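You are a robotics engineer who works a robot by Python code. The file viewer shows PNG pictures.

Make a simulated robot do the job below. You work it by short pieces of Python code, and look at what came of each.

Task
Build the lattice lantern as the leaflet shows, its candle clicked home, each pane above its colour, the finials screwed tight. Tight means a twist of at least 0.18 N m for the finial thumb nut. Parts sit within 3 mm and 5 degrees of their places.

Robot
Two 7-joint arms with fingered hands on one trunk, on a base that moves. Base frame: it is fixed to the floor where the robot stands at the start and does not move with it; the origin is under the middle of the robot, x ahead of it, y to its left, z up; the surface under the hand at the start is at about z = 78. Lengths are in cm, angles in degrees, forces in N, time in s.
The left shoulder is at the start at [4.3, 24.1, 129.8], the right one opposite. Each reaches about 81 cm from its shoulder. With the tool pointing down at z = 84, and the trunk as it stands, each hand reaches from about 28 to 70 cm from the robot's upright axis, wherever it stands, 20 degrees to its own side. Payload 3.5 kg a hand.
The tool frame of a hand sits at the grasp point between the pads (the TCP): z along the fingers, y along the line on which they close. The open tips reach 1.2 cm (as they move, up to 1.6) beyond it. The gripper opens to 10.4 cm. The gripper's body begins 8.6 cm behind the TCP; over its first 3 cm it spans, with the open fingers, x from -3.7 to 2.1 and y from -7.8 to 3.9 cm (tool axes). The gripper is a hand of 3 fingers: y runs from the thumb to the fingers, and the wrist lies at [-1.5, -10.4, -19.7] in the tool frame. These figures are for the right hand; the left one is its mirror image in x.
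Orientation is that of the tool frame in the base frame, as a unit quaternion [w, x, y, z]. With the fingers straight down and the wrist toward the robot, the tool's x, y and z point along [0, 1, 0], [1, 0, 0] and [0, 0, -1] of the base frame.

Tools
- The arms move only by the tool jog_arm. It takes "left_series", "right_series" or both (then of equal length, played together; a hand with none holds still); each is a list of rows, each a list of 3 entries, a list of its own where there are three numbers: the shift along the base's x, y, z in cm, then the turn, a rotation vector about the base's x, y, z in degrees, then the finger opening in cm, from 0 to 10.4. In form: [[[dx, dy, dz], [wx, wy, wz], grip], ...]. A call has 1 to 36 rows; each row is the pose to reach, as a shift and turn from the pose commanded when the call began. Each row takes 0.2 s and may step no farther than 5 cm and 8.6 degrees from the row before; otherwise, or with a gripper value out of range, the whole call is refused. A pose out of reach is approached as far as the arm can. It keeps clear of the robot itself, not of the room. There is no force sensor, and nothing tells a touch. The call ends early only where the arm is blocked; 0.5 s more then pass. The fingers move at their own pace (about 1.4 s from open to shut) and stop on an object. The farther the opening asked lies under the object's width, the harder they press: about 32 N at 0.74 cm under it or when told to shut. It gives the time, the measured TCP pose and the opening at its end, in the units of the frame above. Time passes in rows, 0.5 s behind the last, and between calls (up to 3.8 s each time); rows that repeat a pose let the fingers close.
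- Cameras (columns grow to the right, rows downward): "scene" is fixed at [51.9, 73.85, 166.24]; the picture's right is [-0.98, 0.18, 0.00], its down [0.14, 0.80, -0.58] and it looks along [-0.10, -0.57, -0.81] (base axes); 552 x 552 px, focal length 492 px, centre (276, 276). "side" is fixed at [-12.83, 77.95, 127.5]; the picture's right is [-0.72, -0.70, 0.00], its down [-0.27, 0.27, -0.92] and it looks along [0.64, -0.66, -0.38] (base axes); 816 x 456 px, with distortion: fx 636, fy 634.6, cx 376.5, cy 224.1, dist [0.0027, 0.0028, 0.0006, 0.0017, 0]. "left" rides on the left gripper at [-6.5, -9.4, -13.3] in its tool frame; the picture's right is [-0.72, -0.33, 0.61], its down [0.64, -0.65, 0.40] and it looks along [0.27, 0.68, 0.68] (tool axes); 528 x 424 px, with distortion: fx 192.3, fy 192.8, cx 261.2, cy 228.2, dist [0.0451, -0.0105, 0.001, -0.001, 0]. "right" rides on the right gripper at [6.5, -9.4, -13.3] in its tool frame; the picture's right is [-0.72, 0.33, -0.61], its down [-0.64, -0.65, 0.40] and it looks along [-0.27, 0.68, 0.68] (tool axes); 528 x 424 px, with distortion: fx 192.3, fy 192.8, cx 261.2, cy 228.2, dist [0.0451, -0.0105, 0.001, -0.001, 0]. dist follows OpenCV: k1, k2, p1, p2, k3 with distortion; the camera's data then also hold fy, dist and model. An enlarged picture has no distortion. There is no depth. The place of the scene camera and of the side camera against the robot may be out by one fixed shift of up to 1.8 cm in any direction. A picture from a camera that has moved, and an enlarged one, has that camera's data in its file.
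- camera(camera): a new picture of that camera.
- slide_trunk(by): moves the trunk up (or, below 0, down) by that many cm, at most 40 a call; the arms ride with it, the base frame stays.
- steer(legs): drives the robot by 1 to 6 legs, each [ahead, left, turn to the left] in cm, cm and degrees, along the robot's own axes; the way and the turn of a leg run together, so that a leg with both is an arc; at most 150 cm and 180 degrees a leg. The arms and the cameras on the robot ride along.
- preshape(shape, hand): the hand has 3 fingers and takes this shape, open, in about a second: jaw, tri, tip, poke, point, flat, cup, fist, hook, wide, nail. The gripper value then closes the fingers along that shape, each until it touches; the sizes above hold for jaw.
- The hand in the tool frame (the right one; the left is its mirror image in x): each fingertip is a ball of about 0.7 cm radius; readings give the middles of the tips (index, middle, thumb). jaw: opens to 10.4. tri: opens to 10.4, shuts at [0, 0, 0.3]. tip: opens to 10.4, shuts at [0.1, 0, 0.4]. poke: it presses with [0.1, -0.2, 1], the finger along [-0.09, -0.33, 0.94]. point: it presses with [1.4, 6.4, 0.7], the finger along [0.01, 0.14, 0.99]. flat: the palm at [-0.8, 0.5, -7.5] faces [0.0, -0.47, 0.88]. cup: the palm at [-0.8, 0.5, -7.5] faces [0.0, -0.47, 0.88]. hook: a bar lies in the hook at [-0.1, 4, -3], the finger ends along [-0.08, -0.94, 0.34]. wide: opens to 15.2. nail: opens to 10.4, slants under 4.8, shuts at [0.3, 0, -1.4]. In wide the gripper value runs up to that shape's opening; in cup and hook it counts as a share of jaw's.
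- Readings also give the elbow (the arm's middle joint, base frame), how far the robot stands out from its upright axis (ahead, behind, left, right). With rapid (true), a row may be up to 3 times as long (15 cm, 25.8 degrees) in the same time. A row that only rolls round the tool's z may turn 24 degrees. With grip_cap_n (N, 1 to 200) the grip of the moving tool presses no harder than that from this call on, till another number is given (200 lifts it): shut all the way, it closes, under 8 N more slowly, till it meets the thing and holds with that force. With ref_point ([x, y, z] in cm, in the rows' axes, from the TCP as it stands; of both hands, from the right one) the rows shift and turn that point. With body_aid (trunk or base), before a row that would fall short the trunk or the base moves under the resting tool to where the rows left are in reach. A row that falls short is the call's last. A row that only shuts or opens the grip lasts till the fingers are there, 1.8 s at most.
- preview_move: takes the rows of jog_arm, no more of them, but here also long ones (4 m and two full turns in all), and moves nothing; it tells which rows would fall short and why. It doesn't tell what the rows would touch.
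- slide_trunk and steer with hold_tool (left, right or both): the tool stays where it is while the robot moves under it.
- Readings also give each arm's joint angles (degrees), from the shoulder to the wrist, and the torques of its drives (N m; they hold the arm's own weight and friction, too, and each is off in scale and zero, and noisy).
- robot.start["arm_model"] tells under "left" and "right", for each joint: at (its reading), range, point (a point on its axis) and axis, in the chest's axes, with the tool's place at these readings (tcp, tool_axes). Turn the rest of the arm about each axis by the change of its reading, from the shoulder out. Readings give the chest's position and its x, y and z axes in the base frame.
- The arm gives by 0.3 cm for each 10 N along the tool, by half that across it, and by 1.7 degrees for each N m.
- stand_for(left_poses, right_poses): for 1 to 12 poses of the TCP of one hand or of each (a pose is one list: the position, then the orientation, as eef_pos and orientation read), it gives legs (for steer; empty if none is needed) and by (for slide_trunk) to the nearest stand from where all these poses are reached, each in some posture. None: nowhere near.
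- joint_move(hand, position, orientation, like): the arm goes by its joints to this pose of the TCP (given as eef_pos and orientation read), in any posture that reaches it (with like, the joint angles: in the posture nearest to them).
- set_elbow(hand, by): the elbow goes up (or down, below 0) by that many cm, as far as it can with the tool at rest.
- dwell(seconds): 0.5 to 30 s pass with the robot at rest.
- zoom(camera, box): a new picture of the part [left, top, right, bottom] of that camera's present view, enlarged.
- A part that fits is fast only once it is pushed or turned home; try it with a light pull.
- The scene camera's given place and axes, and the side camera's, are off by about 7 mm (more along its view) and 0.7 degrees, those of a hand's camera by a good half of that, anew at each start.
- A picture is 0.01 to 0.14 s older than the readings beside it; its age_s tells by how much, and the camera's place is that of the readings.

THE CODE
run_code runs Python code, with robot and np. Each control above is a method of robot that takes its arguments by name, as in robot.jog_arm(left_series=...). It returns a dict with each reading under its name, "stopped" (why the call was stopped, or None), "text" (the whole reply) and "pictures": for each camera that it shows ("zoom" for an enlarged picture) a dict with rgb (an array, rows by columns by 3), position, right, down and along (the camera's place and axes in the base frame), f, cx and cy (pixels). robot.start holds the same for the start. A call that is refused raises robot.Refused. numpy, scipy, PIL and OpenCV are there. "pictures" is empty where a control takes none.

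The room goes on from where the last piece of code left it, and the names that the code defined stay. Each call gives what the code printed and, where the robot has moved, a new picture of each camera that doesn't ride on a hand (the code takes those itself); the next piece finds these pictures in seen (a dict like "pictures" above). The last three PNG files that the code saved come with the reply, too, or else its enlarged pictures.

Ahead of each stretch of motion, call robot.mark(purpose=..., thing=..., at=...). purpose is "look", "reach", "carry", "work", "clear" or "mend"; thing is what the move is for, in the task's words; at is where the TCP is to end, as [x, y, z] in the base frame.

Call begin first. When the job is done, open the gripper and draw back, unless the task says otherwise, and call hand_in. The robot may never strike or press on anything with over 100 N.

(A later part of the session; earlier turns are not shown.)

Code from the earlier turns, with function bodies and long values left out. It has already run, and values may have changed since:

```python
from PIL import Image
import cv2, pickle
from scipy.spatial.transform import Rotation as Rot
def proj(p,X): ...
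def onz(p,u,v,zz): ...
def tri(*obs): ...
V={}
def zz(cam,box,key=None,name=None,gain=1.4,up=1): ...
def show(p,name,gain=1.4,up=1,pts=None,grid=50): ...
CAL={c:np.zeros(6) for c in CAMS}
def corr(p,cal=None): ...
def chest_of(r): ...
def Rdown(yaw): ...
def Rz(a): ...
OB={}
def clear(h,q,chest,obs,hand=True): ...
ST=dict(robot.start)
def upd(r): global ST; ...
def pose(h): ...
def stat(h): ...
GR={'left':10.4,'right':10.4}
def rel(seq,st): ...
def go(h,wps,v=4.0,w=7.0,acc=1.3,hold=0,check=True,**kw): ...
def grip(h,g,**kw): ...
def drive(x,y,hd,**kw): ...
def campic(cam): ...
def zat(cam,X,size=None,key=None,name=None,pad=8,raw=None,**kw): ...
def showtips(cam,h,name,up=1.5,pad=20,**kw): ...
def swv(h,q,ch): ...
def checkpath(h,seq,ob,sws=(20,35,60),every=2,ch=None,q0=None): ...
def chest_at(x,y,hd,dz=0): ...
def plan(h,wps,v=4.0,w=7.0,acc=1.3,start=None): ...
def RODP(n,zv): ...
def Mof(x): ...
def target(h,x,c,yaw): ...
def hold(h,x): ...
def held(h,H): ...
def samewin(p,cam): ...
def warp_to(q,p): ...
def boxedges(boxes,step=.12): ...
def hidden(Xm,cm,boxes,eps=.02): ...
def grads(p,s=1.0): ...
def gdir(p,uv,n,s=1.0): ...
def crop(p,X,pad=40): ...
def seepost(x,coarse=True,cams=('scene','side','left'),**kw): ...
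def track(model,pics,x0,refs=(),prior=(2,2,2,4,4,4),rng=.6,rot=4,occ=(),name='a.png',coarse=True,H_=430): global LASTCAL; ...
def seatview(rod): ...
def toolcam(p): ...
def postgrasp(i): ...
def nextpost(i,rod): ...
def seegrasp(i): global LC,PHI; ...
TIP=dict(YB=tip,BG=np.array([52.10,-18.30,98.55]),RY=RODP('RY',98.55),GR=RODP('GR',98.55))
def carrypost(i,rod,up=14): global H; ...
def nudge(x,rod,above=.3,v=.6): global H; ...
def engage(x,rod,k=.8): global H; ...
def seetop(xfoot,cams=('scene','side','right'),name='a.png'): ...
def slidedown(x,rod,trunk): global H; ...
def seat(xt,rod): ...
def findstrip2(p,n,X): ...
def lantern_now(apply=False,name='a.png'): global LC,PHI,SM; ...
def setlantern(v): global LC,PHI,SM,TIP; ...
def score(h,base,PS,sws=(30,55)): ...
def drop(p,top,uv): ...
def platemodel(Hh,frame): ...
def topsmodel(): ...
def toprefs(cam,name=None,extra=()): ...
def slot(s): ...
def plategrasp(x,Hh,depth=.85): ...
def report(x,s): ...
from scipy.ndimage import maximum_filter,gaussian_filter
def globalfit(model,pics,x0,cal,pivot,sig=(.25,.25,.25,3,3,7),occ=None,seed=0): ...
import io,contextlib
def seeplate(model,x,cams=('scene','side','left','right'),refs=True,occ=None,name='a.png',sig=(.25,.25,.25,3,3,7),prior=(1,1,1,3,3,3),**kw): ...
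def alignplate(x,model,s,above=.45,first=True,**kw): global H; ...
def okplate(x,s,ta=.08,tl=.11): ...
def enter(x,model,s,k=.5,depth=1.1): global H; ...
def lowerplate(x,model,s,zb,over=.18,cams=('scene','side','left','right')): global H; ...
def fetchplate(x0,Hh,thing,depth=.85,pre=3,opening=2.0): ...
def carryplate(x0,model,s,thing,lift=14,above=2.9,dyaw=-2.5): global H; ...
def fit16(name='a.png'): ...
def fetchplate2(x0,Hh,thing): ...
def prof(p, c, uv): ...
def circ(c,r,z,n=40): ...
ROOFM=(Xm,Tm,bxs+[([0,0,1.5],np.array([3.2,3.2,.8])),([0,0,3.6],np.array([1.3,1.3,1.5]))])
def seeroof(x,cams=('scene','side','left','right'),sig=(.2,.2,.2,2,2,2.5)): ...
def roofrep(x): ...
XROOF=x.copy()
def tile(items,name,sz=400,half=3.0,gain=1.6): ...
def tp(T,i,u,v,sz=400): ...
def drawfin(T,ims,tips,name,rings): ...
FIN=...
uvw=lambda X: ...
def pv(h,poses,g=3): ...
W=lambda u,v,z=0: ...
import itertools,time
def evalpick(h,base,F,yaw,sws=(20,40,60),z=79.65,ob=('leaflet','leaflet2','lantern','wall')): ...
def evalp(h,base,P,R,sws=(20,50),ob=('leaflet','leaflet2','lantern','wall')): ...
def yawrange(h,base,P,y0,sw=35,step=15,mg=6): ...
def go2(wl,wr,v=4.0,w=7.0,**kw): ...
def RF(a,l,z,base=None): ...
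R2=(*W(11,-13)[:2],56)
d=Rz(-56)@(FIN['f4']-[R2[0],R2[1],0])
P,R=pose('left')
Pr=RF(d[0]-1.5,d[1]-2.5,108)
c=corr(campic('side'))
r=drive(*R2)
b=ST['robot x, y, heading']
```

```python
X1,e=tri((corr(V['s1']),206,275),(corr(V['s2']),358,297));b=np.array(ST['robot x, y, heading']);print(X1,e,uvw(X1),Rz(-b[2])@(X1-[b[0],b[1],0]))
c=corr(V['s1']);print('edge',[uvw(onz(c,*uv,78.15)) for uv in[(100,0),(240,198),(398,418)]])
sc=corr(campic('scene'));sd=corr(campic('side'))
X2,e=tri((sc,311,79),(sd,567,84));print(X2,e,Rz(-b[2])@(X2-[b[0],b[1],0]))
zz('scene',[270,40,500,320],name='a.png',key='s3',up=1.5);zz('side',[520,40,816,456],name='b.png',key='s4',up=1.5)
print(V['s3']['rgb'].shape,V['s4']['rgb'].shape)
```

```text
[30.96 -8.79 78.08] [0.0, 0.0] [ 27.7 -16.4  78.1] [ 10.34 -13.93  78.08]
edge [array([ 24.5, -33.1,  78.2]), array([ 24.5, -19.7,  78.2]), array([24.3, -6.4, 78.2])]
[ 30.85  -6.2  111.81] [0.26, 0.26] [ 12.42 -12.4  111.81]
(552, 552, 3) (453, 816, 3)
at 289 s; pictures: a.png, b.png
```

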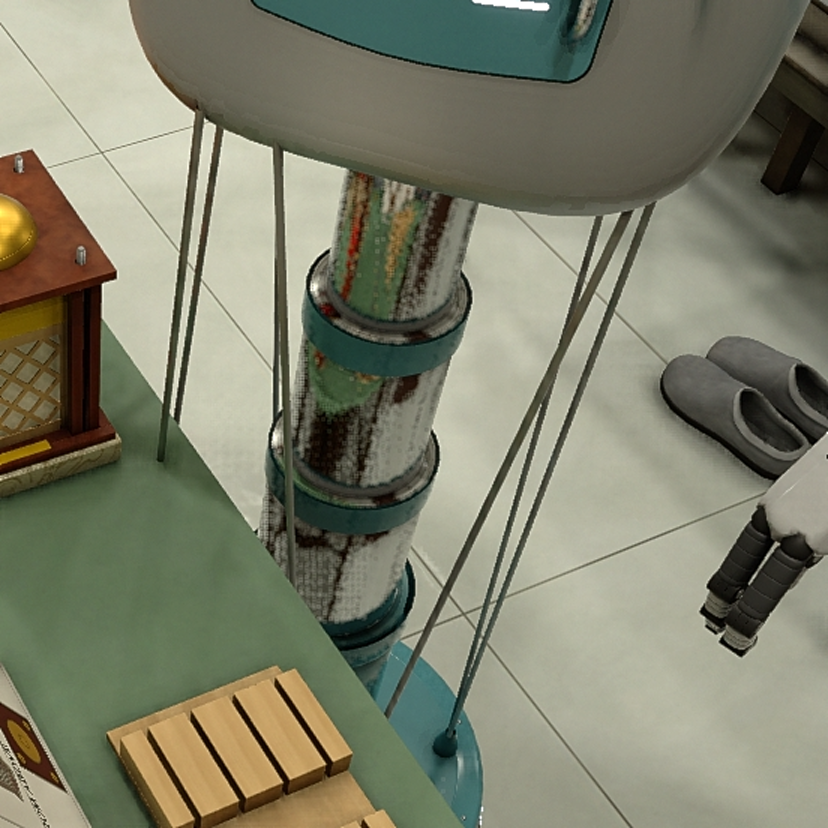

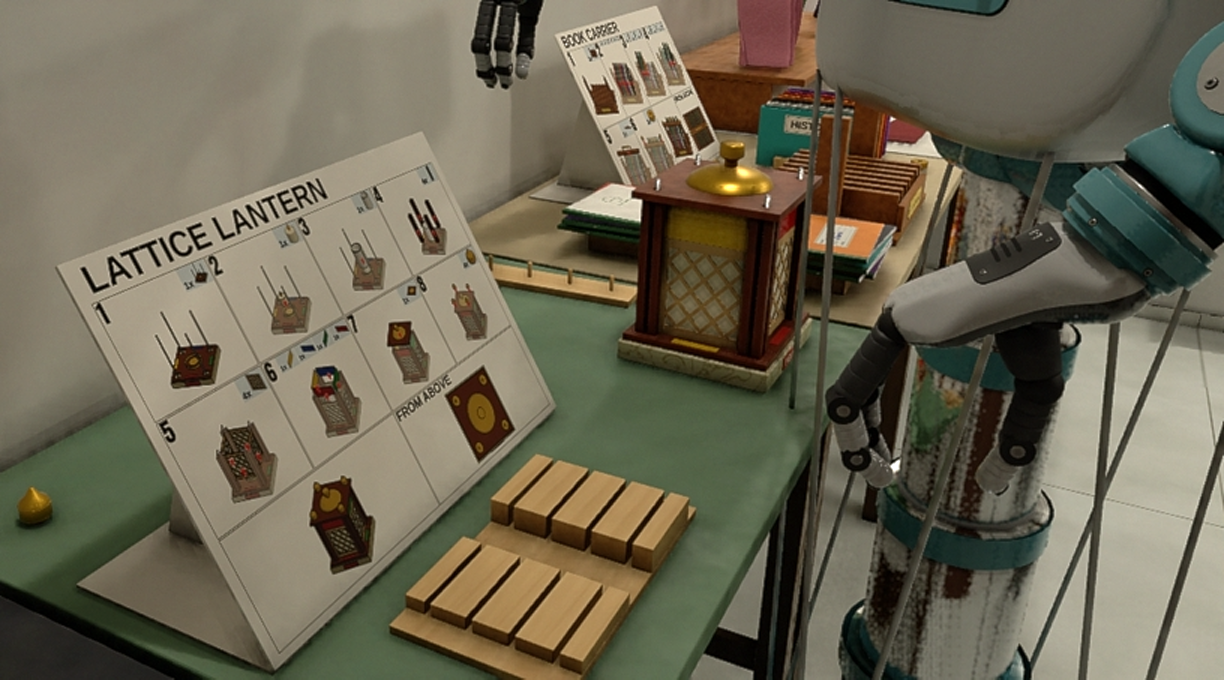

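```python
def umax(hd):
    a=np.radians(hd-14.88);return 23.8-max(sx*10.4*np.cos(a)-sy*14*np.sin(a) for sx in(1,-1) for sy in(1,-1))
def chestclear(base):
    cp,cR=chest_at(*base);L=(OB['lantern']-cp)@cR
    d=np.maximum(np.abs(L-[1,0,-10])-[9,11.5,22],0);return round(float(np.linalg.norm(d,axis=1).min()-5.5),1)
t0=time.time()
for hd in(56,68,80,100):
  for v in(-14,-6,2):
    u=umax(hd);b=W(u,v);print('hd',hd,'u %.1f'%u,'v',v)
    for f,dzs in(('f4',(6,11,16)),('f2',(-7,-3,1,5)),('f1',(-13,-9,-5,-1))):
        out=[]
        for dz in dzs:
            cc=chestclear((b[0],b[1],hd,dz))
            for yaw in(60,75,90,105,120):
                o=evalp('right',(b[0],b[1],hd,dz),FIN[f]*[1,1,0]+[0,0,79.65],Rdown(yaw),ob=('leaflet','lantern'))
                if o and min(x[3] for x in o)>24: out.append((min(min(x[0] for x in o),cc),dz,yaw,cc,o))
        out.sort(key=lambda a:-a[0]);print('  ',f,out[:1])
    print('   ',[(n,dz,yawrange('right',(b[0],b[1],hd,dz),TIP[n]+[0,0,1],hd+45)) for n in('YB','BG','GR') for dz in(24,)])
print(time.time()-t0)
```

```text
hd 56 u 6.8 v -14
   f4 [(4.9, 11, 105, 9.1, [(4.9, 'lantern', 38, 40), (5.4, 'lantern', 38, 40)])]
   f2 [(2.7, -3, 75, 3.6, [(2.7, 'lantern', 33, 35), (3.5, 'leaflet', 33, 35)])]
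   f1 [(1.0, -9, 60, 3.2, [(1.0, 'lantern', 36, 38), (4.0, 'lantern', 36, 38)])]
    [('YB', 24, [251, -49]), ('BG', 24, [221, -64]), ('GR', 24, [281, 86])]
hd 56 u 6.8 v -6
   f4 [(5.4, 11, 105, 12.2, [(5.4, 'lantern', 37, 39), (5.4, 'lantern', 37, 39)])]
   f2 [(2.9, -3, 90, 8.1, [(2.9, 'lantern', 36, 38), (4.8, 'lantern', 36, 38)])]
   f1 [(2.6, -5, 60, 8.1, [(2.6, 'lantern', 37, 39), (4.5, 'lantern', 37, 39)])]
    [('YB', 24, [236, -64]), ('BG', 24, [206, -94]), ('GR', 24, [101, 101])]
hd 56 u 6.8 v 2
   f4 [(5.4, 11, 105, 17.2, [(5.4, 'lantern', 25, 27), (5.4, 'lantern', 25, 27)])]
   f2 [(3.0, -3, 90, 14.1, [(3.0, 'leaflet', 44, 46), (3.5, 'lantern', 44, 46)])]
   f1 [(3.2, -9, 90, 14.1, [(3.2, 'leaflet', 25, 27), (4.3, 'leaflet', 25, 27)])]
    [('YB', 24, [221, -79]), ('BG', 24, [176, -109]), ('GR', 24, [176, 56])]
hd 68 u 6.4 v -14
   f4 [(6.7, 11, 120, 10.1, [(6.7, 'lantern', 38, 40), (7.5, 'lantern', 38, 40)])]
   f2 [(3.5, 1, 75, 5.3, [(3.5, 'leaflet', 39, 41), (3.5, 'leaflet', 39, 41)])]
   f1 [(4.7, -5, 75, 5.2, [(4.7, 'lantern', 30, 32), (6.4, 'lantern', 30, 32)])]
    [('YB', 24, [263, -52]), ('BG', 24, [218, 53]), ('GR', 24, [263, 113])]
hd 68 u 6.4 v -6
   f4 [(7.0, 11, 120, 13.7, [(7.0, 'lantern', 34, 36), (8.3, 'lantern', 34, 36)])]
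   f2 [(4.0, -3, 105, 10.0, [(4.0, 'leaflet', 38, 40), (5.4, 'leaflet', 38, 40)])]
   f1 [(3.2, -13, 105, 10.0, [(3.2, 'lantern', 32, 37), (3.4, 'lantern', 35, 37)])]
    [('YB', 24, [233, -67]), ('BG', 24, [188, 53]), ('GR', 24, [188, 113])]
hd 68 u 6.4 v 2
   f4 [(5.4, 11, 105, 17.8, [(5.4, 'lantern', 33, 35), (5.4, 'lantern', 33, 35)])]
   f2 [(2.1, -7, 105, 14.8, [(2.1, 'lantern', 28, 57), (2.5, 'lantern', 42, 57)])]
   f1 [(3.0, -9, 90, 14.8, [(3.0, 'leaflet', 38, 45), (4.8, 'lantern', 43, 45)])]
    [('YB', 24, [203, 53]), ('BG', 24, [173, 23]), ('GR', 24, [158, 53])]
hd 80 u 6.7 v -14
   f4 [(6.0, 11, 120, 11.2, [(6.0, 'lantern', 37, 50), (6.8, 'lantern', 48, 50)])]
   f2 [(4.4, 1, 105, 6.9, [(4.4, 'leaflet', 27, 29), (5.4, 'leaflet', 27, 29)])]
   f1 [(5.3, -5, 90, 6.8, [(5.3, 'lantern', 36, 38), (6.8, 'lantern', 36, 38)])]
    [('YB', 24, [245, 80]), ('BG', 24, [200, 95]), ('GR', 24, [125, 125])]
hd 80 u 6.7 v -6
   f4 [(5.9, 11, 120, 13.9, [(5.9, 'lantern', 32, 43), (7.7, 'lantern', 41, 43)])]
   f2 [(3.1, -7, 120, 10.2, [(3.1, 'lantern', 23, 54), (4.3, 'lantern', 36, 54)])]
   f1 [(4.2, -5, 90, 10.2, [(4.2, 'leaflet', 42, 44), (6.1, 'leaflet', 42, 44)])]
    [('YB', 24, [215, 95]), ('BG', 24, [185, 65]), ('GR', 24, [155, 125])]
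hd 80 u 6.7 v 2
   f4 [(5.4, 11, 105, 16.8, [(5.4, 'lantern', 33, 35), (5.4, 'lantern', 33, 35)])]
   f2 [(1.1, -7, 105, 13.5, [(1.1, 'leaflet', 23, 64), (1.8, 'lantern', 38, 64)])]
   f1 [(1.5, -13, 90, 13.6, [(1.5, 'leaflet', 26, 61), (2.0, 'lantern', 41, 61)])]
    [('YB', 24, [185, 80]), ('BG', 24, [215, 20]), ('GR', 24, [155, 80])]
hd 100 u 9.0 v -14
   f4 [(8.3, 16, 120, 13.3, [(8.3, 'lantern', 23, 25), (8.3, 'lantern', 23, 25)])]
   f2 [(3.4, 1, 105, 5.5, [(3.4, 'leaflet', 38, 55), (5.7, 'leaflet', 50, 55)])]
   f1 [(4.1, -9, 105, 5.4, [(4.1, 'lantern', 28, 54), (5.1, 'lantern', 41, 54)])]
    [('YB', 24, [220, 145]), ('BG', 24, [175, 130]), ('GR', 24, [145, 145])]
hd 100 u 9.0 v -6
   f4 [(6.6, 11, 120, 11.0, [(6.6, 'lantern', 26, 40), (7.2, 'lantern', 35, 40)])]
   f2 [(1.1, 1, 90, 6.5, [(1.1, 'leaflet', 40, 65), (3.6, 'leaflet', 42, 65)])]
   f1 [(1.6, -9, 90, 6.4, [(1.6, 'leaflet', 29, 64), (3.0, 'lantern', 37, 64)])]
    [('YB', 24, [190, 145]), ('BG', 24, [205, 85]), ('GR', 24, [145, 145])]
hd 100 u 9.0 v 2
   f4 [(6.4, 6, 120, 11.8, [(6.7, 'lantern', 17, 37), (6.4, 'lantern', 25, 37)])]
   f2 [(-1.0, 5, 105, 11.5, [(-1.0, 'leaflet', 23, 25), (0.0, 'leaflet', 23, 25)])]
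   f1 [(-1.8, -1, 75, 10.6, [(-1.8, 'leaflet', 37, 49), (0.7, 'leaflet', 38, 49)])]
    [('YB', 24, [160, 100]), ('BG', 24, [205, 40]), ('GR', 24, None)]
56.1929886341095
at 289 s; pictures: none, as the robot has not moved
```

```python
R2=(*W(6.3,-12)[:2],68)
robot.mark(purpose='mend',thing='finial',at=pose('right')[0].tolist())
r=drive(*R2,hold_tool='right');print(r.get('stopped'))
robot.mark(purpose='reach',thing='finial',at=[FIN['f4'][0],FIN['f4'][1],79.65])
upd(robot.slide_trunk(by=-4));stat('right');stat('left')
b=ST['robot x, y, heading'];print(uvw([b[0],b[1],0]))
ch=chest_of(ST);print('swivel',swv('right',np.array(ST['right_joint angles']),ch))
TB,ib=tile([('scene',FIN['f4']),('right',FIN['f4'])],'b.png')
zz('scene',[265,150,357,242],name='a.png')
```

```text
base [9.18, -10.86, 68.2]
None
right t 294.1 P [ 64.23  -2.42 103.92] yaw 110.73 ztilt [-0.22  0.54] w 4.0 elbow [60.49, -29.14, 143.37] 
   q [36.7, 100.8, -81.0, 102.1, 150.9, -27.0, -91.9] tau [3.91, 6.62, 3.25, -0.95, 0.17, 0.01, 0.07] 
   tips [[0.62, 2.76, 0.33], [-1.02, 2.68, 0.42], [-0.02, -2.77, 0.38]] chest [9.45, -9.64, 140.93] base [9.18, -10.86, 68.2]
left t 294.1 P [-8.01 24.44 95.04] yaw 42.61 ztilt [0.37 0.84] w 4.07 elbow [-39.01, 9.84, 129.87] 
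   q [-20.4, 71.7, -33.0, 125.5, 5.5, -30.9, 49.2] tau [2.62, 8.34, 2.51, 3.33, -0.15, 0.54, -0.03] 
   tips [[-0.54, 2.8, 0.39], [1.11, 2.85, 0.43], [0.01, -2.92, 0.37]] chest [9.45, -9.64, 140.93] base [9.18, -10.86, 68.2]
[  6.1 -12.9   0. ]
swivel -129.57822103733864
at 294 s; pictures: scene, side, b.png, a.png
```

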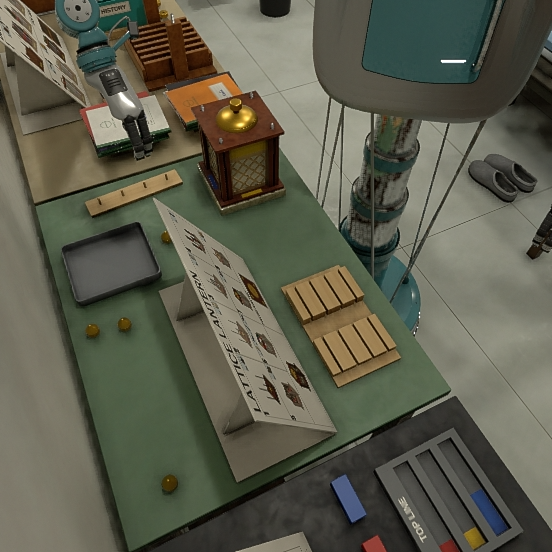

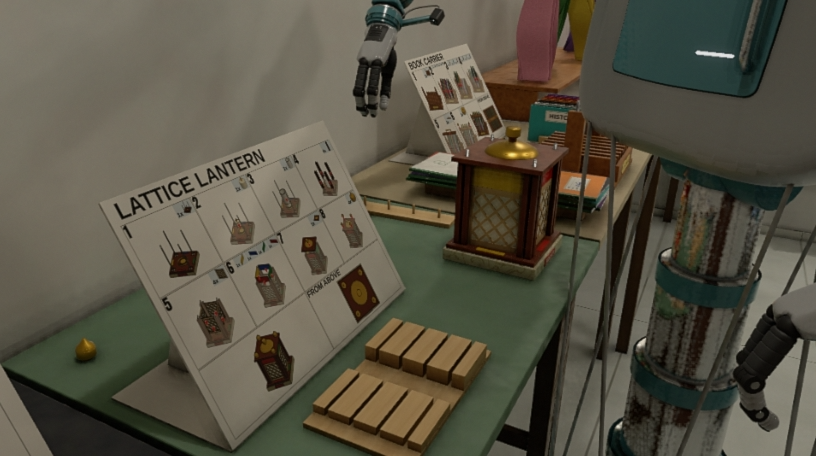

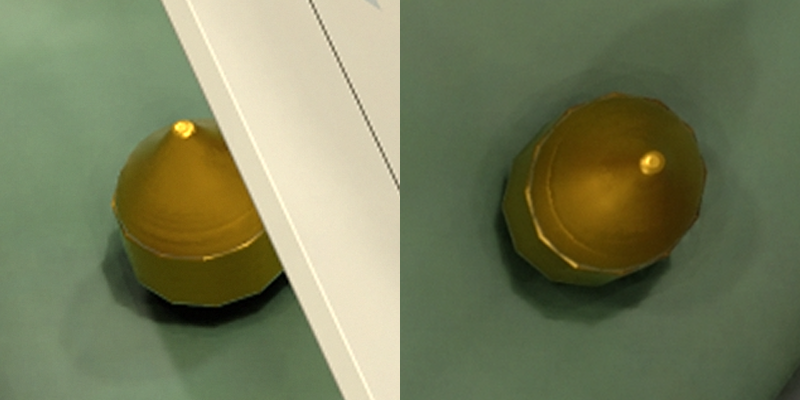

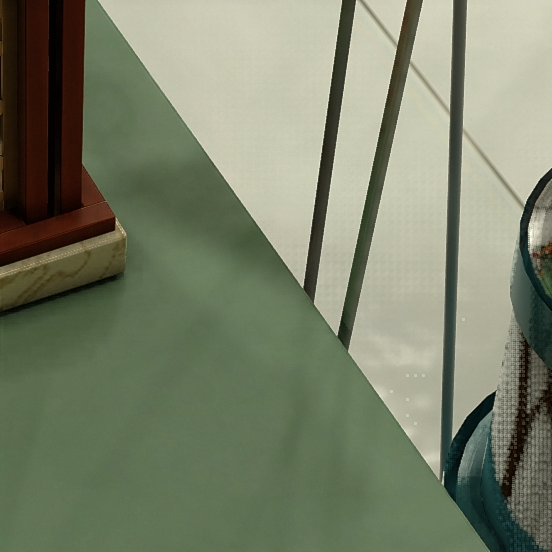

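```python
from scipy.ndimage import map_coordinates
PROF=np.array([(.14,3.1),(.27,2.88),(.42,2.63),(.58,2.42),(.78,2.22),(.98,2.05),(1.12,1.88),(1.19,1.7)]);RB,ZB0,ZB1=1.245,.5,1.6
def finpts(cm):
    """outline points (model frame) and tangents, seen from cm"""
    X=[];T=[];az=np.arctan2(cm[1],cm[0]);el=np.arctan2(cm[2]-1.5,np.hypot(*cm[:2]))
    for a in az+np.radians(np.arange(-84,85,7)):
        for z in(ZB0,ZB1): X.append([RB*np.cos(a),RB*np.sin(a),z]);T.append([-np.sin(a),np.cos(a),0])
    for s in(1,-1):
        a=az+s*np.arccos(RB/np.hypot(*cm[:2]))
        for z in np.linspace(.6,1.5,9): X.append([RB*np.cos(a),RB*np.sin(a),z]);T.append([0,0,1])
    zs=np.linspace(1.75,3.0,14);rs=np.interp(zs,PROF[::-1,1],PROF[::-1,0]);sl=np.gradient(rs,zs)
    for r,z,k in zip(rs,zs,sl):
        c=k*np.tan(el)
        if abs(c)<.97:
            for s in(1,-1): a=az+s*np.arccos(c);X.append([r*np.cos(a),r*np.sin(a),z]);T.append([k*np.cos(a),k*np.sin(a),1])
    if el>np.radians(50):
        for a in az+np.radians(np.arange(98,263,7)): X.append([RB*np.cos(a),RB*np.sin(a),ZB1]);T.append([-np.sin(a),np.cos(a),0])
    for a in np.radians(np.arange(0,360,36)): X.append([.16*np.cos(a),.16*np.sin(a),3.06]);T.append([-np.sin(a),np.cos(a),0])
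    T=np.array(T,float);return np.array(X),T/np.linalg.norm(T,axis=1,keepdims=True)
def finpic(cam,X,half=3.2):
    if cam in('left','right'): return zat(cam,np.array([X+[a,b,c] for a in(-half,half) for b in(-half,half) for c in(-1,4)]),pad=2)
    return zat(cam,X+[0,0,1.2],size={'scene':92,'side':136}[cam])
def finfit(pics,x0,cal=None,sig=(.25,.25,.25,3,3),name='a.png',extra=None,sz=380,half=2.8):
    cal=cal or CAL;x0=np.array(x0,float)[:5];D=[];rs_=np.random.RandomState(0);piv=np.array([0,0,1.05]);sig=np.array(sig,float)
    M0=Mof([*x0,0]);pw=x0[:3]+M0@piv
    for p in pics:
        c=corr(p,cal if p['cam'] in cal else CAL);Xm,Tm=finpts(M0.T@(c['position']-x0[:3]));Wp=x0[:3]+Xm@M0.T
        sc_=c['f']/((pw-c['position'])@c['along']);m=proj(c,pw+[0,0,.3]);k=50/sc_;A=np.array([[k,0,160-k*m[0]],[0,k,160-k*m[1]]])
        im=cv2.warpAffine(np.asarray(p['rgb']),A,(320,320),flags=cv2.INTER_CUBIC);f=np.log(im.astype(np.float32)+12);f=cv2.GaussianBlur(f,(0,0),1.2)
        gx=cv2.Sobel(f,cv2.CV_32F,1,0)/8;gy=cv2.Sobel(f,cv2.CV_32F,0,1)/8;mag=np.sqrt((gx**2+gy**2).sum(2))+1e-6
        i_=im.astype(float);gold=((i_[...,0]>1.02*i_[...,1])&(i_[...,1]>.5*i_[...,0])&(i_[...,2]<.55*i_[...,1])).astype('uint8');gold=cv2.dilate(gold,np.ones((7,7),'uint8'))
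        G=[]
        for a in np.arange(12)*np.pi/12:
            g=np.linalg.norm(gx*np.cos(a)+gy*np.sin(a),axis=2);G.append(np.minimum(g,.12)*(g/mag)**6*gold)
        G=np.array(G);t=proj(c,Wp+.05*Tm@M0.T)-proj(c,Wp);b=np.round((np.arctan2(t[:,1],t[:,0])+np.pi/2)/(np.pi/12)).astype(int)%12
        D.append((c,Xm-piv,b,[gaussian_filter(G,(0,s*50,s*50)) for s in(.12,.05,.02)],A))
    def sc(Z,l):
        Rm=Rot.from_rotvec(np.c_[Z[:,3:5],0*Z[:,0]],degrees=True).as_matrix()@M0;S=0
        for c,Xi,b,G,A in D:
            Wp=pw+Z[:,None,:3]+np.einsum('nij,kj->nki',Rm,Xi)-c['position'];d=Wp@c['along']
            u=np.round((c['cx']+c['f']*(Wp@c['right'])/d)*A[0,0]+A[0,2]).astype(int);v=np.round((c['cy']+c['f']*(Wp@c['down'])/d)*A[0,0]+A[1,2]).astype(int)
            S=S+G[l][b,np.clip(v,0,319),np.clip(u,0,319)].mean(1)
        return S*(1-.002*((Z/sig)**2).sum(1))
    Z=rs_.randn(10000,5)*sig
    for l,k in((0,.4),(0,.25),(1,.15),(1,.1),(2,.06),(2,.04),(2,.03)):
        S=sc(Z,l);E=Z[np.argsort(-S)[:40]];Z=np.vstack([E,E[rs_.randint(0,40,2500)]+rs_.randn(2500,5)*sig*k])
    S=sc(Z,2);z=Z[np.argsort(-S)[:20]].mean(0);M=Rot.from_rotvec([z[3],z[4],0],degrees=True).as_matrix()@M0;rv=np.degrees(np.cross([0,0,1],M[:,2]))
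    x=np.array([*(pw+z[:3]-M@piv),rv[0],rv[1],0]);ims=[]
    if name:
        for p,(c,Xi,b,G,A) in zip(pics,D):
            sc_=c['f']/((pw-c['position'])@c['along']);m=proj(c,x[:3]+[0,0,1.0]);k=sz/(2*half*sc_);B=np.array([[k,0,sz/2-k*m[0]],[0,k,sz/2-k*m[1]]])
            im=cv2.warpAffine(np.clip(np.asarray(p['rgb'])*1.6,0,255).astype('uint8'),B,(sz,sz),flags=cv2.INTER_CUBIC)
            for q in proj(c,x[:3]+(Xi+piv)@M.T): cv2.circle(im,tuple(np.round(q*k+B[:,2]).astype(int).tolist()),1,(0,255,255),-1)
            if extra is not None:
                for q in proj(c,extra): cv2.circle(im,tuple(np.round(q*k+B[:,2]).astype(int).tolist()),1,(255,0,255),-1)
            ims.append(im)
        Image.fromarray(np.hstack(ims)).save(name)
    print('finial',x[:5],'score %.3f'%(S.max()/len(pics)));return x
x3=finfit([finpic('scene',FIN['f3']),finpic('side',FIN['f3'])],[*FIN['f3'],0,0],sig=(.2,.2,.15,.3,.3),name='b.png')
x4=finfit([finpic('scene',FIN['f4']),finpic('right',FIN['f4'])],[*FIN['f4'],0,0],sig=(.3,.3,.1,.3,.3))
Rg=Rdown(112);Pg=FIN['f4']*[1,1,0]+[0,0,79.65]-Rg@[-.15,-.15,0]
seq,st=plan('right',[dict(P=Pg+[0,0,8],R=Rg,r=3),dict(P=Pg+[0,0,2.8],v=1.5)],4,7,1.3);checkpath('right',seq,['lantern','leaflet'],sws=(20,60,120),every=1)
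print(robot.preview_move(right_series=rel(seq+[(Pg,Rg,4)],st))['text'])
```

```text
finial [65.65 52.51 78.25  0.01 -0.24] score 0.067
finial [63.25  0.08 78.43  0.23 -0.09] score 0.069
20 12/2 11/1 10/0 10/0! 11/0! 11/0! 10/0! 10/0! 10/0! 9/0!
60 12/3 11/1 10/0 10/0! 11/0! 11/0! 10/0! 10/0! 10/0! 9/0!
120 12/30 11/14 10/0 9/0! 9/25 8/22 7/18 6/18 6/14 6/14
every row is in reach
right fingertips at the last pose, as now bent (base frame): [[61.5, 2.3, 79.2], [63.1, 3.0, 79.2], [64.1, -2.6, 79.3]]
at 294 s; pictures: scene, side, b.png, a.png
```

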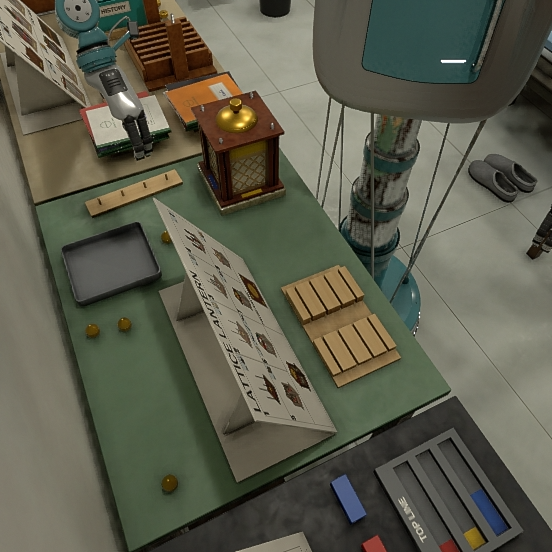

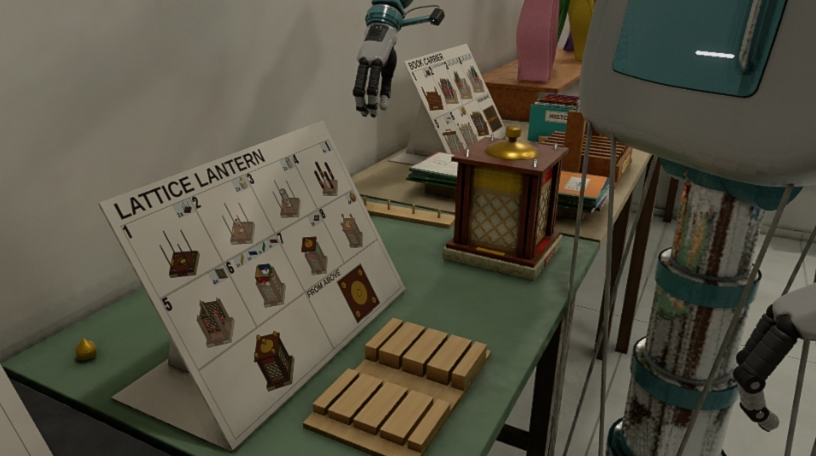

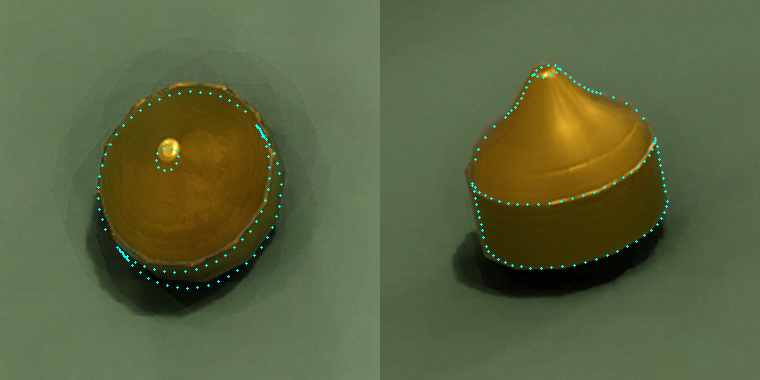

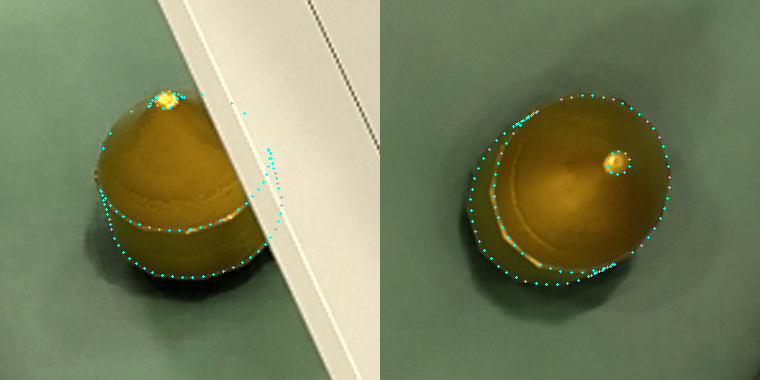

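```python
FIN['f4']=np.array([63.28,0.0,78.22]);FIN['f3']=np.array([65.65,52.51,78.22])
FOFF={'right':np.array([-.15,-.15,0]),'left':np.array([.15,-.15,0])};ZG=79.65
def fin_in_tool(h,F,name='a.png'):
    x=finfit([finpic(h,F)],[*F,0,0],sig=(.35,.35,.01,.05,.05),name=name);P,R=pose(h);t=R.T@(x[:3]+[0,0,1.05]-P);print('band centre in tool',t);return x,t
Rg=Rdown(112);Pg=FIN['f4']*[1,1,0]+[0,0,ZG]-Rg@FOFF['right']
go('right',[dict(P=Pg+[0,0,9],R=Rg,r=3),dict(P=Pg+[0,0,2.6],v=1.5)],hold=1);stat('right')
print('swivel',swv('right',np.array(ST['right_joint angles']),chest_of(ST)),clear('right',ST['right_joint angles'],chest_of(ST),['lantern','leaflet']))
x,t=fin_in_tool('right',FIN['f4']);showtips('right','right','b.png')
```

```text
rows 11 err [-0.01  0.01  0.04] [ 0.07  0.25 -0.1 ]
right t 296.3 P [63.07  0.09 82.29] yaw 111.90 ztilt [-0.25  0.07] w 4.0 elbow [57.74, -21.55, 124.56] 
   q [13.0, 60.6, -61.3, 58.2, 152.9, -30.8, -112.4] tau [6.37, 7.48, 2.15, 0.31, 0.34, -0.23, -0.07] 
   tips [[0.62, 2.76, 0.33], [-1.02, 2.68, 0.42], [-0.02, -2.77, 0.38]] chest [9.46, -9.62, 140.98] base [9.18, -10.86, 68.2]
swivel -120.70881439177153 {'lantern': 6.5, 'leaflet': 9.4}
finial [63.16  0.11 78.22  0.   -0.  ] score 0.064
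band centre in tool [-0.1  -0.02  3.02]
at 296 s; pictures: scene, side, a.png, b.png
```

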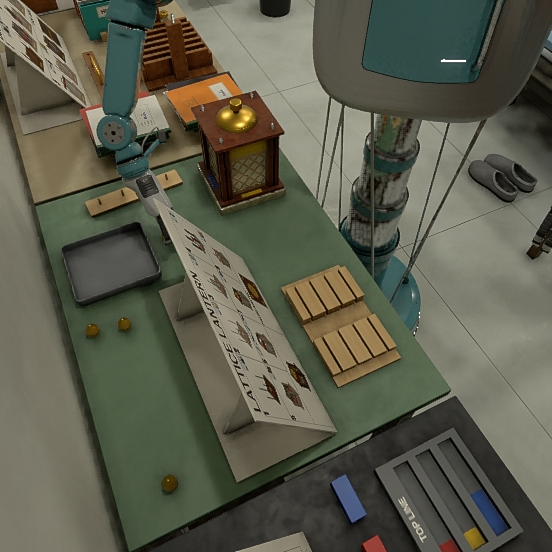

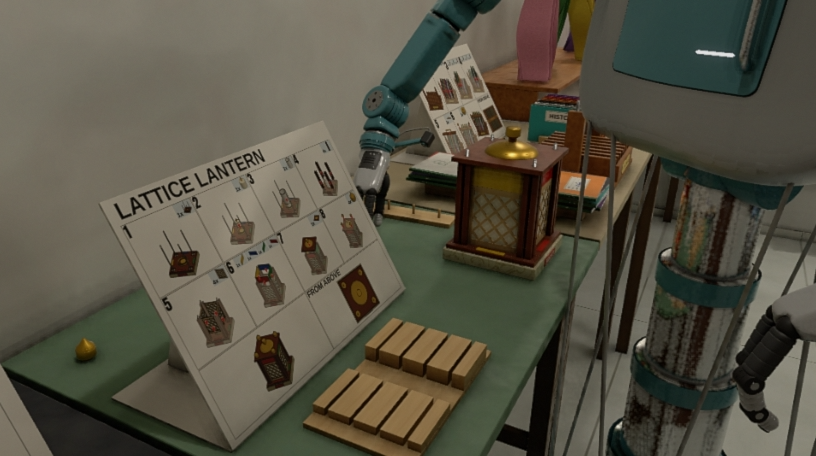

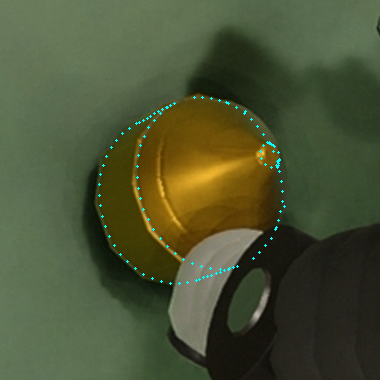

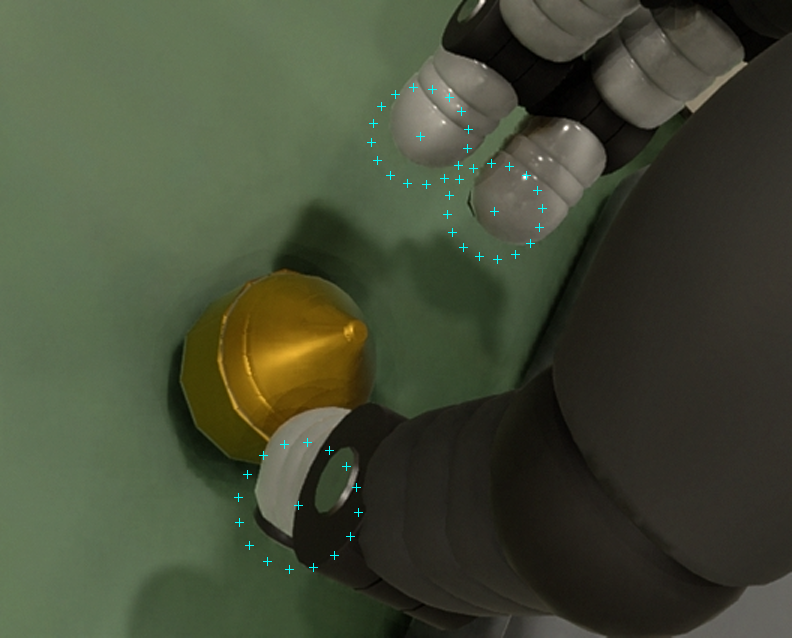

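```python
P,R=pose('right');F=(x[:3]*.6+FIN['f4']*.4);Pg=F*[1,1,0]+[0,0,ZG]-R@FOFF['right']
go('right',[dict(P=Pg,v=.9)],hold=1);x,t=fin_in_tool('right',F,name='b.png')
if abs(t[0]+.15)<.3 and abs(t[1]+.15)<.35 and abs(t[2]-.38)<.25:
    grip('right',0,grip_cap_n=6);stat('right');x,t=fin_in_tool('right',F);showtips('right','right','c.png')
```

```text
rows 5 err [-0.02  0.31 -0.03] [-0.11 -0.02  0.  ]
finial [63.34  0.28 78.21 -0.   -0.  ] score 0.062
band centre in tool [-0.26 -0.3   0.35]
right t 299.1 P [63.01  0.46 79.64] yaw 111.90 ztilt [-0.11 -0.02] w 1.86 elbow [55.74, -20.15, 121.58] 
   q [11.5, 52.8, -53.3, 47.5, 145.3, -35.8, -113.0] tau [7.2, 6.95, 2.66, 0.03, 0.2, -0.38, -0.04] 
   tips [[0.6, 1.68, 0.45], [-1.13, 1.46, 0.42], [0.03, -1.63, 0.27]] chest [9.46, -9.61, 140.96] base [9.18, -10.86, 68.2]
finial [63.1   0.79 78.22 -0.01 -0.01] score 0.053
band centre in tool [-0.21  0.27  0.37]
at 299 s; pictures: scene, side, b.png, a.png, c.png
```

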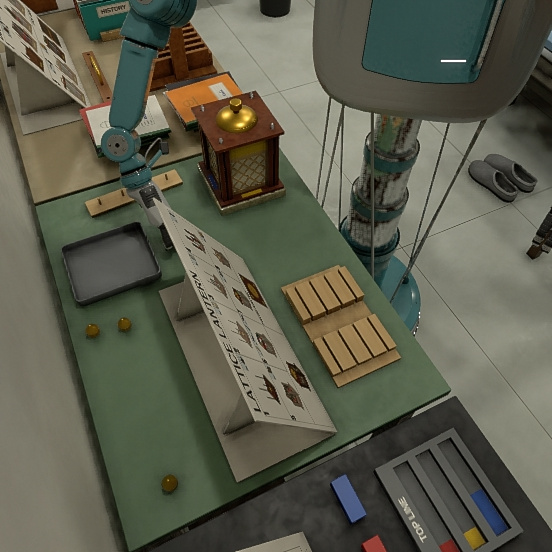

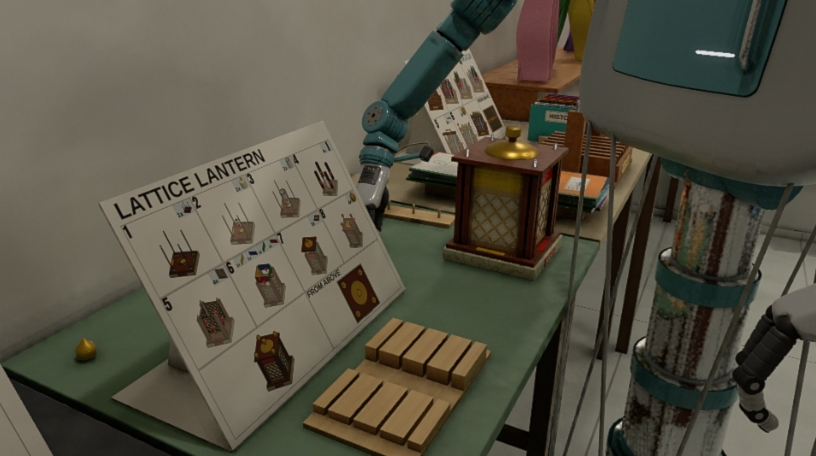

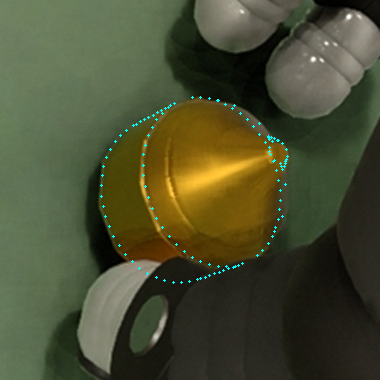

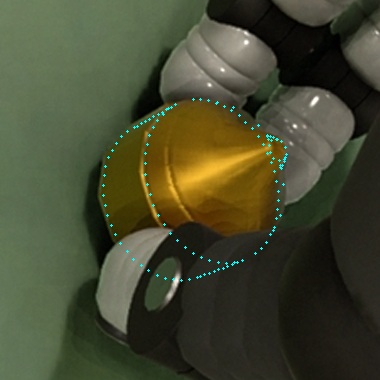

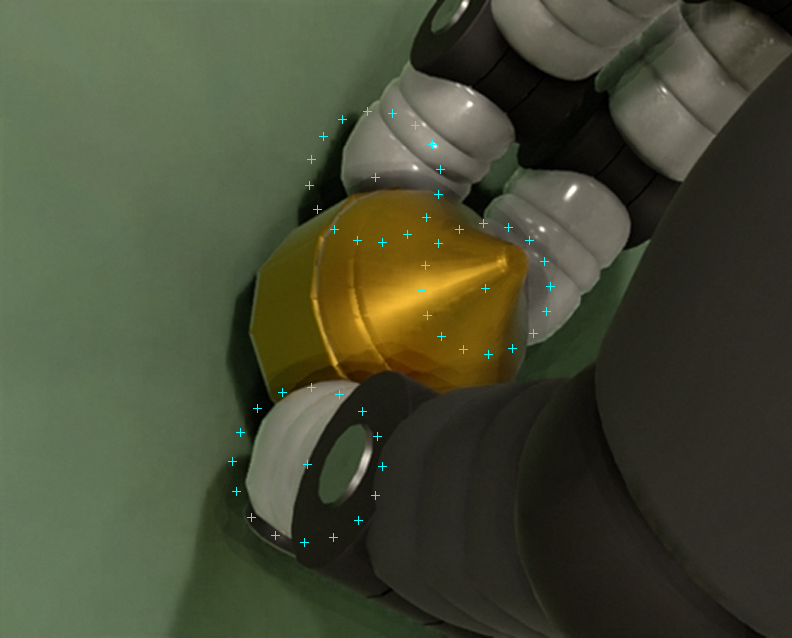

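```python
P,R=pose('right');H=hold('right',np.array([*(P+R@[-.2,.08,1.42]),0,0,0]))
robot.mark(purpose='carry',thing='finial',at=(TIP['YB']+[0,0,.6]).tolist())
go('right',[dict(P=P+[0,0,1.5],v=.9,r=.4),dict(P=P+[-.5,-1.5,8])])
r=upd(robot.slide_trunk(by=14));print(r.get('stopped'));stat('right')
Pn=TIP['YB']+[0,0,1];P,R=pose('right')
pre=[(P+[0,0,3],R),(Pn+[4,0,5],Rdown(150)),(Pn+[0,0,3],Rdown(195)),(Pn,Rdown(195))]
print(pv('right',pre+[(Pn,Rdown(y)) for y in range(180,-91,-15)],0))
print(pv('right',pre+[(Pn,Rdown(y)) for y in range(205,281,10)],0))
x=finfit([finpic('right',held('right',H)[:3]),finpic('side',held('right',H)[:3]),finpic('scene',held('right',H)[:3])],held('right',H),sig=(.2,.2,.2,4,4));print(pose('right')[1].T@(x[:3]-pose('right')[0]))
```

```text
rows 6 err [-0.16 -0.26 -0.24] [0. 0. 0.]
None
right t 303.0 P [ 62.49  -1.21 101.55] yaw 111.90 ztilt [-0.11 -0.02] w 1.85 elbow [53.94, -28.69, 137.48] 
   q [-17.6, 54.2, -6.8, 75.5, 103.0, -43.5, -81.5] tau [3.71, 7.57, 3.47, 1.82, 0.37, 0.15, 0.04] 
   tips [[0.6, 1.68, 0.45], [-1.1, 1.42, 0.41], [-0.02, -1.83, 0.24]] chest [9.27, -10.29, 155.17] base [9.18, -10.86, 68.2]
every row is in reach
right fingertips at the last pose, as now bent (base frame): [[49.2, -10.0, 99.2], [47.5, -9.7, 99.2], [48.6, -6.5, 99.3]]
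every row is in reach
right fingertips at the last pose, as now bent (base frame): [[49.3, -9.9, 99.2], [47.6, -9.8, 99.2], [48.4, -6.5, 99.3]]
finial [ 62.46  -0.96 100.34  -1.35  -0.7 ] score 0.030
[-0.07  0.24  1.21]
at 303 s; pictures: scene, side, a.png
```

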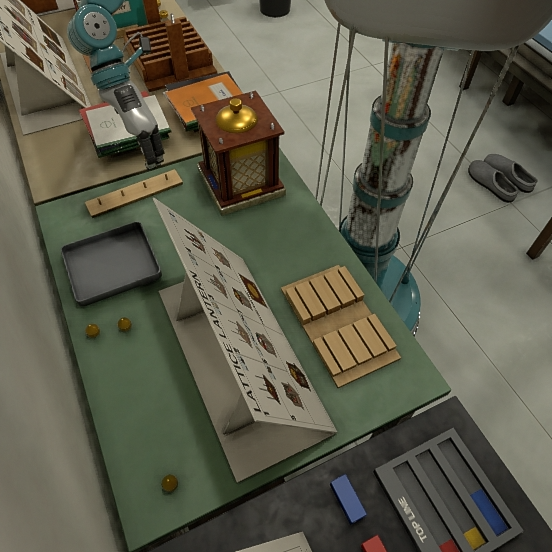

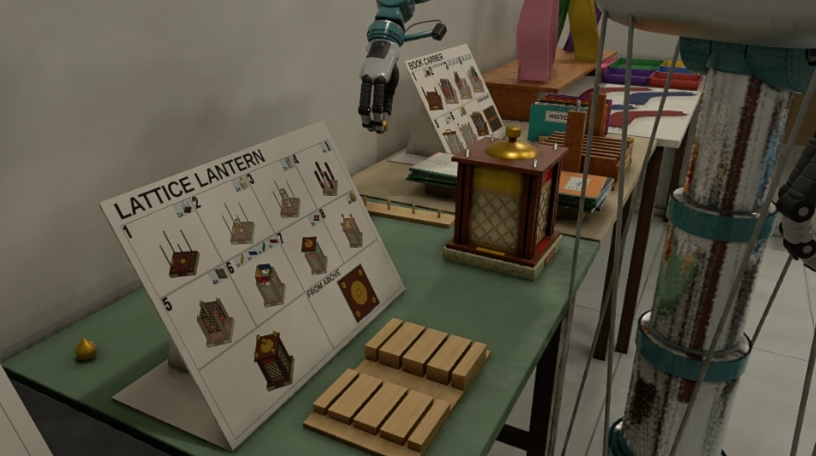

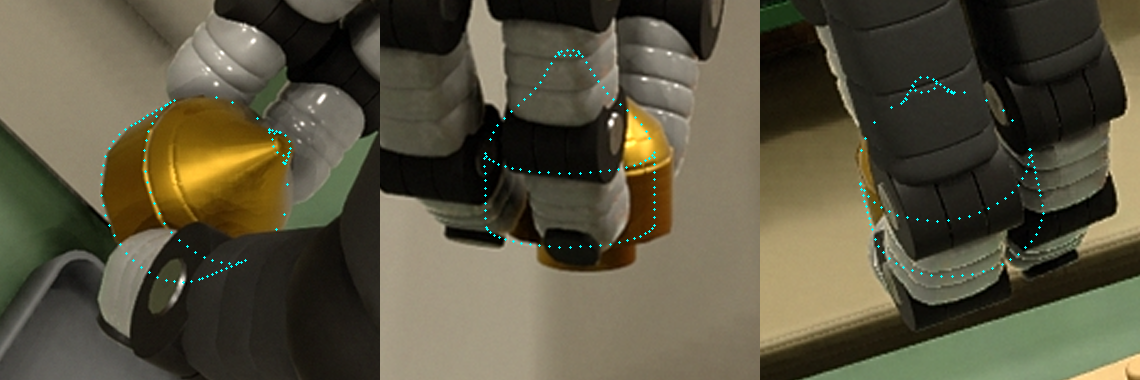

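```python
_fp=finpts
def finpts(cm):
    X,T=_fp(cm);az=np.arctan2(cm[1],cm[0]);el=np.arctan2(cm[2]-1.5,np.hypot(*cm[:2]))
    if el<np.radians(30):
        a=az+np.radians(np.arange(-80,81,10));X=np.vstack([X,np.c_[.72*np.cos(a),.72*np.sin(a),0*a]]);T=np.vstack([T,np.c_[-np.sin(a),np.cos(a),0*a]])
    return X,T
def rodpts(n): return np.vstack([circ(TIP[n],.3,98.5,10),circ(TIP[n],.3,97.45,10)])
def roofcal(h):
    raw=campic(h);M=Mof(XROOF);C8=np.array([XROOF[:3]+M@[a,b,.7] for a in(-8,8) for b in(-8,8)]);p=zat(h,C8,pad=6,raw=raw)
    with contextlib.redirect_stdout(io.StringIO()): track(ROOFM,[p],XROOF,[],prior=(1e-3,)*6,rng=.45,rot=1,name='c.png')
    cal=dict(CAL);cal[h]=LASTCAL[h];return p,cal
def seefin(h,x0,n,sig=(.2,.2,.2,4,4),cams=('scene','side'),name='a.png'):
    p,cal=roofcal(h);q=finpic(h,x0[:3]);c0=corr(p,cal);cq=corr(q)
    # carry the roof-referenced camera pose over to the close-up (same view, only the readings' noise differs)
    A0=np.c_[corr(p)['right'],corr(p)['down'],corr(p)['along']];A1=np.c_[c0['right'],c0['down'],c0['along']]
    q2=dict(q)
    for k in('position','right','down','along'): q2[k]=p[k]
    ang=np.degrees(np.arccos(np.clip(np.dot(p['along'],q['along']),-1,1)))
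    if ang>1: print('close-up is aimed differently',ang);q2=p
    x=finfit([q2]+[finpic(c,x0[:3]) for c in cams],x0,cal=cal,sig=sig,extra=rodpts(n),name=name)
    P,R=pose(h);print('foot - rod tip',(x[:3]-TIP[n]).round(2),'tilt',x[3:5].round(1),'foot in tool',(R.T@(x[:3]-P)).round(2),'axis in tool',np.degrees((R.T@Mof(x)[:,2])[:2]).round(1));return x
P,R=pose('right');x=held('right',H);Rt=Rdown(200);Pt=TIP['YB']+[0,0,1.0]-Rt@H[0]
go('right',[dict(P=P*.5+Pt*.5+[0,0,2],R=Rdown(160),r=4),dict(P=Pt+[0,0,1.2],R=Rt,r=.8),dict(P=Pt,v=.6)],hold=1);stat('right')
x=seefin('right',held('right',H),'YB')
```

```text
rows 18 err [-0.   -0.17 -0.04] [ 0.32  0.06 -0.05]
right t 306.7 P [ 48.72  -8.53 100.93] yaw -160.05 ztilt [-0.06  0.32] w 1.92 elbow [54.69, -26.37, 136.82] 
   q [-8.3, 55.5, -28.7, 90.3, 83.6, -77.6, -126.4] tau [5.12, 6.18, 2.82, 2.06, 0.3, -0.4, -0.01] 
   tips [[0.62, 1.6, 0.41], [-1.1, 1.42, 0.41], [-0.02, -1.83, 0.24]] chest [9.27, -10.3, 155.17] base [9.18, -10.86, 68.2]
finial [48.67 -8.65 99.73 -0.49 -0.58] score 0.058
foot - rod tip [ 0.1  -0.45  1.18] tilt [-0.5 -0.6] foot in tool [0.11 0.09 1.2 ] axis in tool [-1.   0.3]
at 307 s; pictures: scene, side, c.png, a.png
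```

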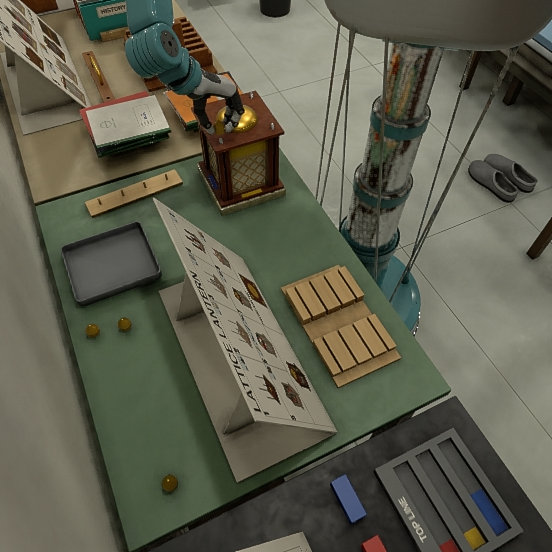

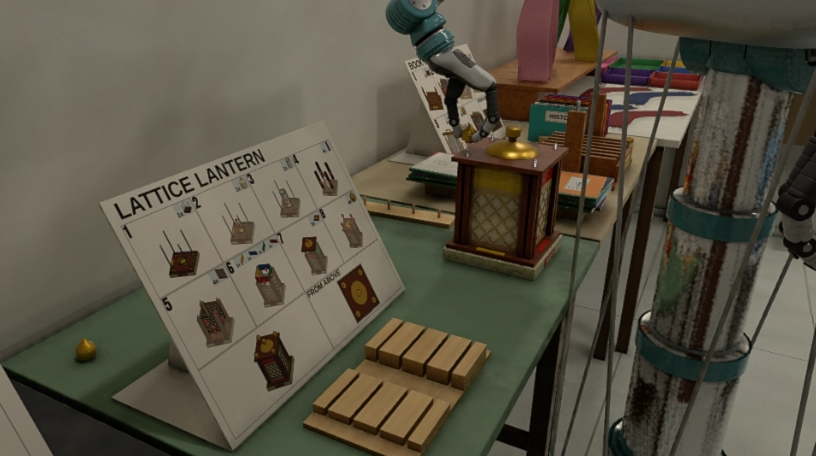

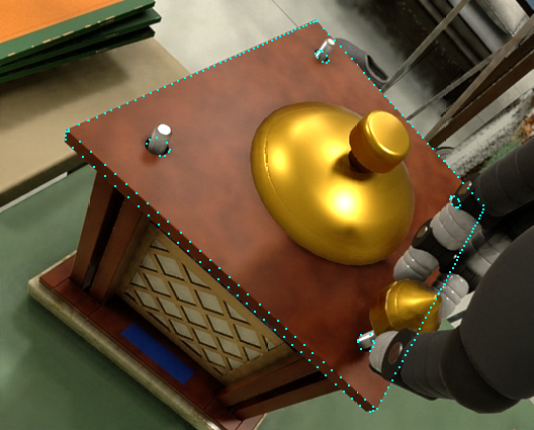

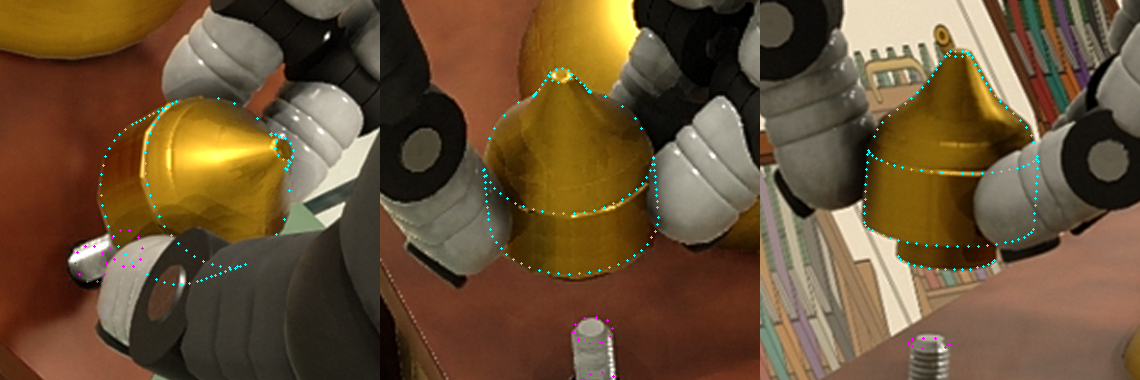

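```python
H=hold('right',x);P,R=pose('right');d=TIP['YB']+[0,0,.25]-x[:3]
go('right',[dict(P=P+d*[.85,.85,1],v=.3)],v=.5,hold=1)
x=seefin('right',held('right',H),'YB',sig=(.15,.15,.15,2,2));H=hold('right',x);print(ST['right_fingertips'])
```

```text
rows 5 err [-0.01 -0.09  0.06] [0. 0. 0.]
finial [48.67 -8.29 98.76 -0.78 -0.37] score 0.057
foot - rod tip [ 0.09 -0.09  0.21] tilt [-0.8 -0.4] foot in tool [ 0.07 -0.02  1.3 ] axis in tool [-1.2  0. ]
[[0.62, 1.6, 0.41], [-1.1, 1.42, 0.41], [-0.02, -1.83, 0.24]]
at 308 s; pictures: scene, side, c.png, a.png
```

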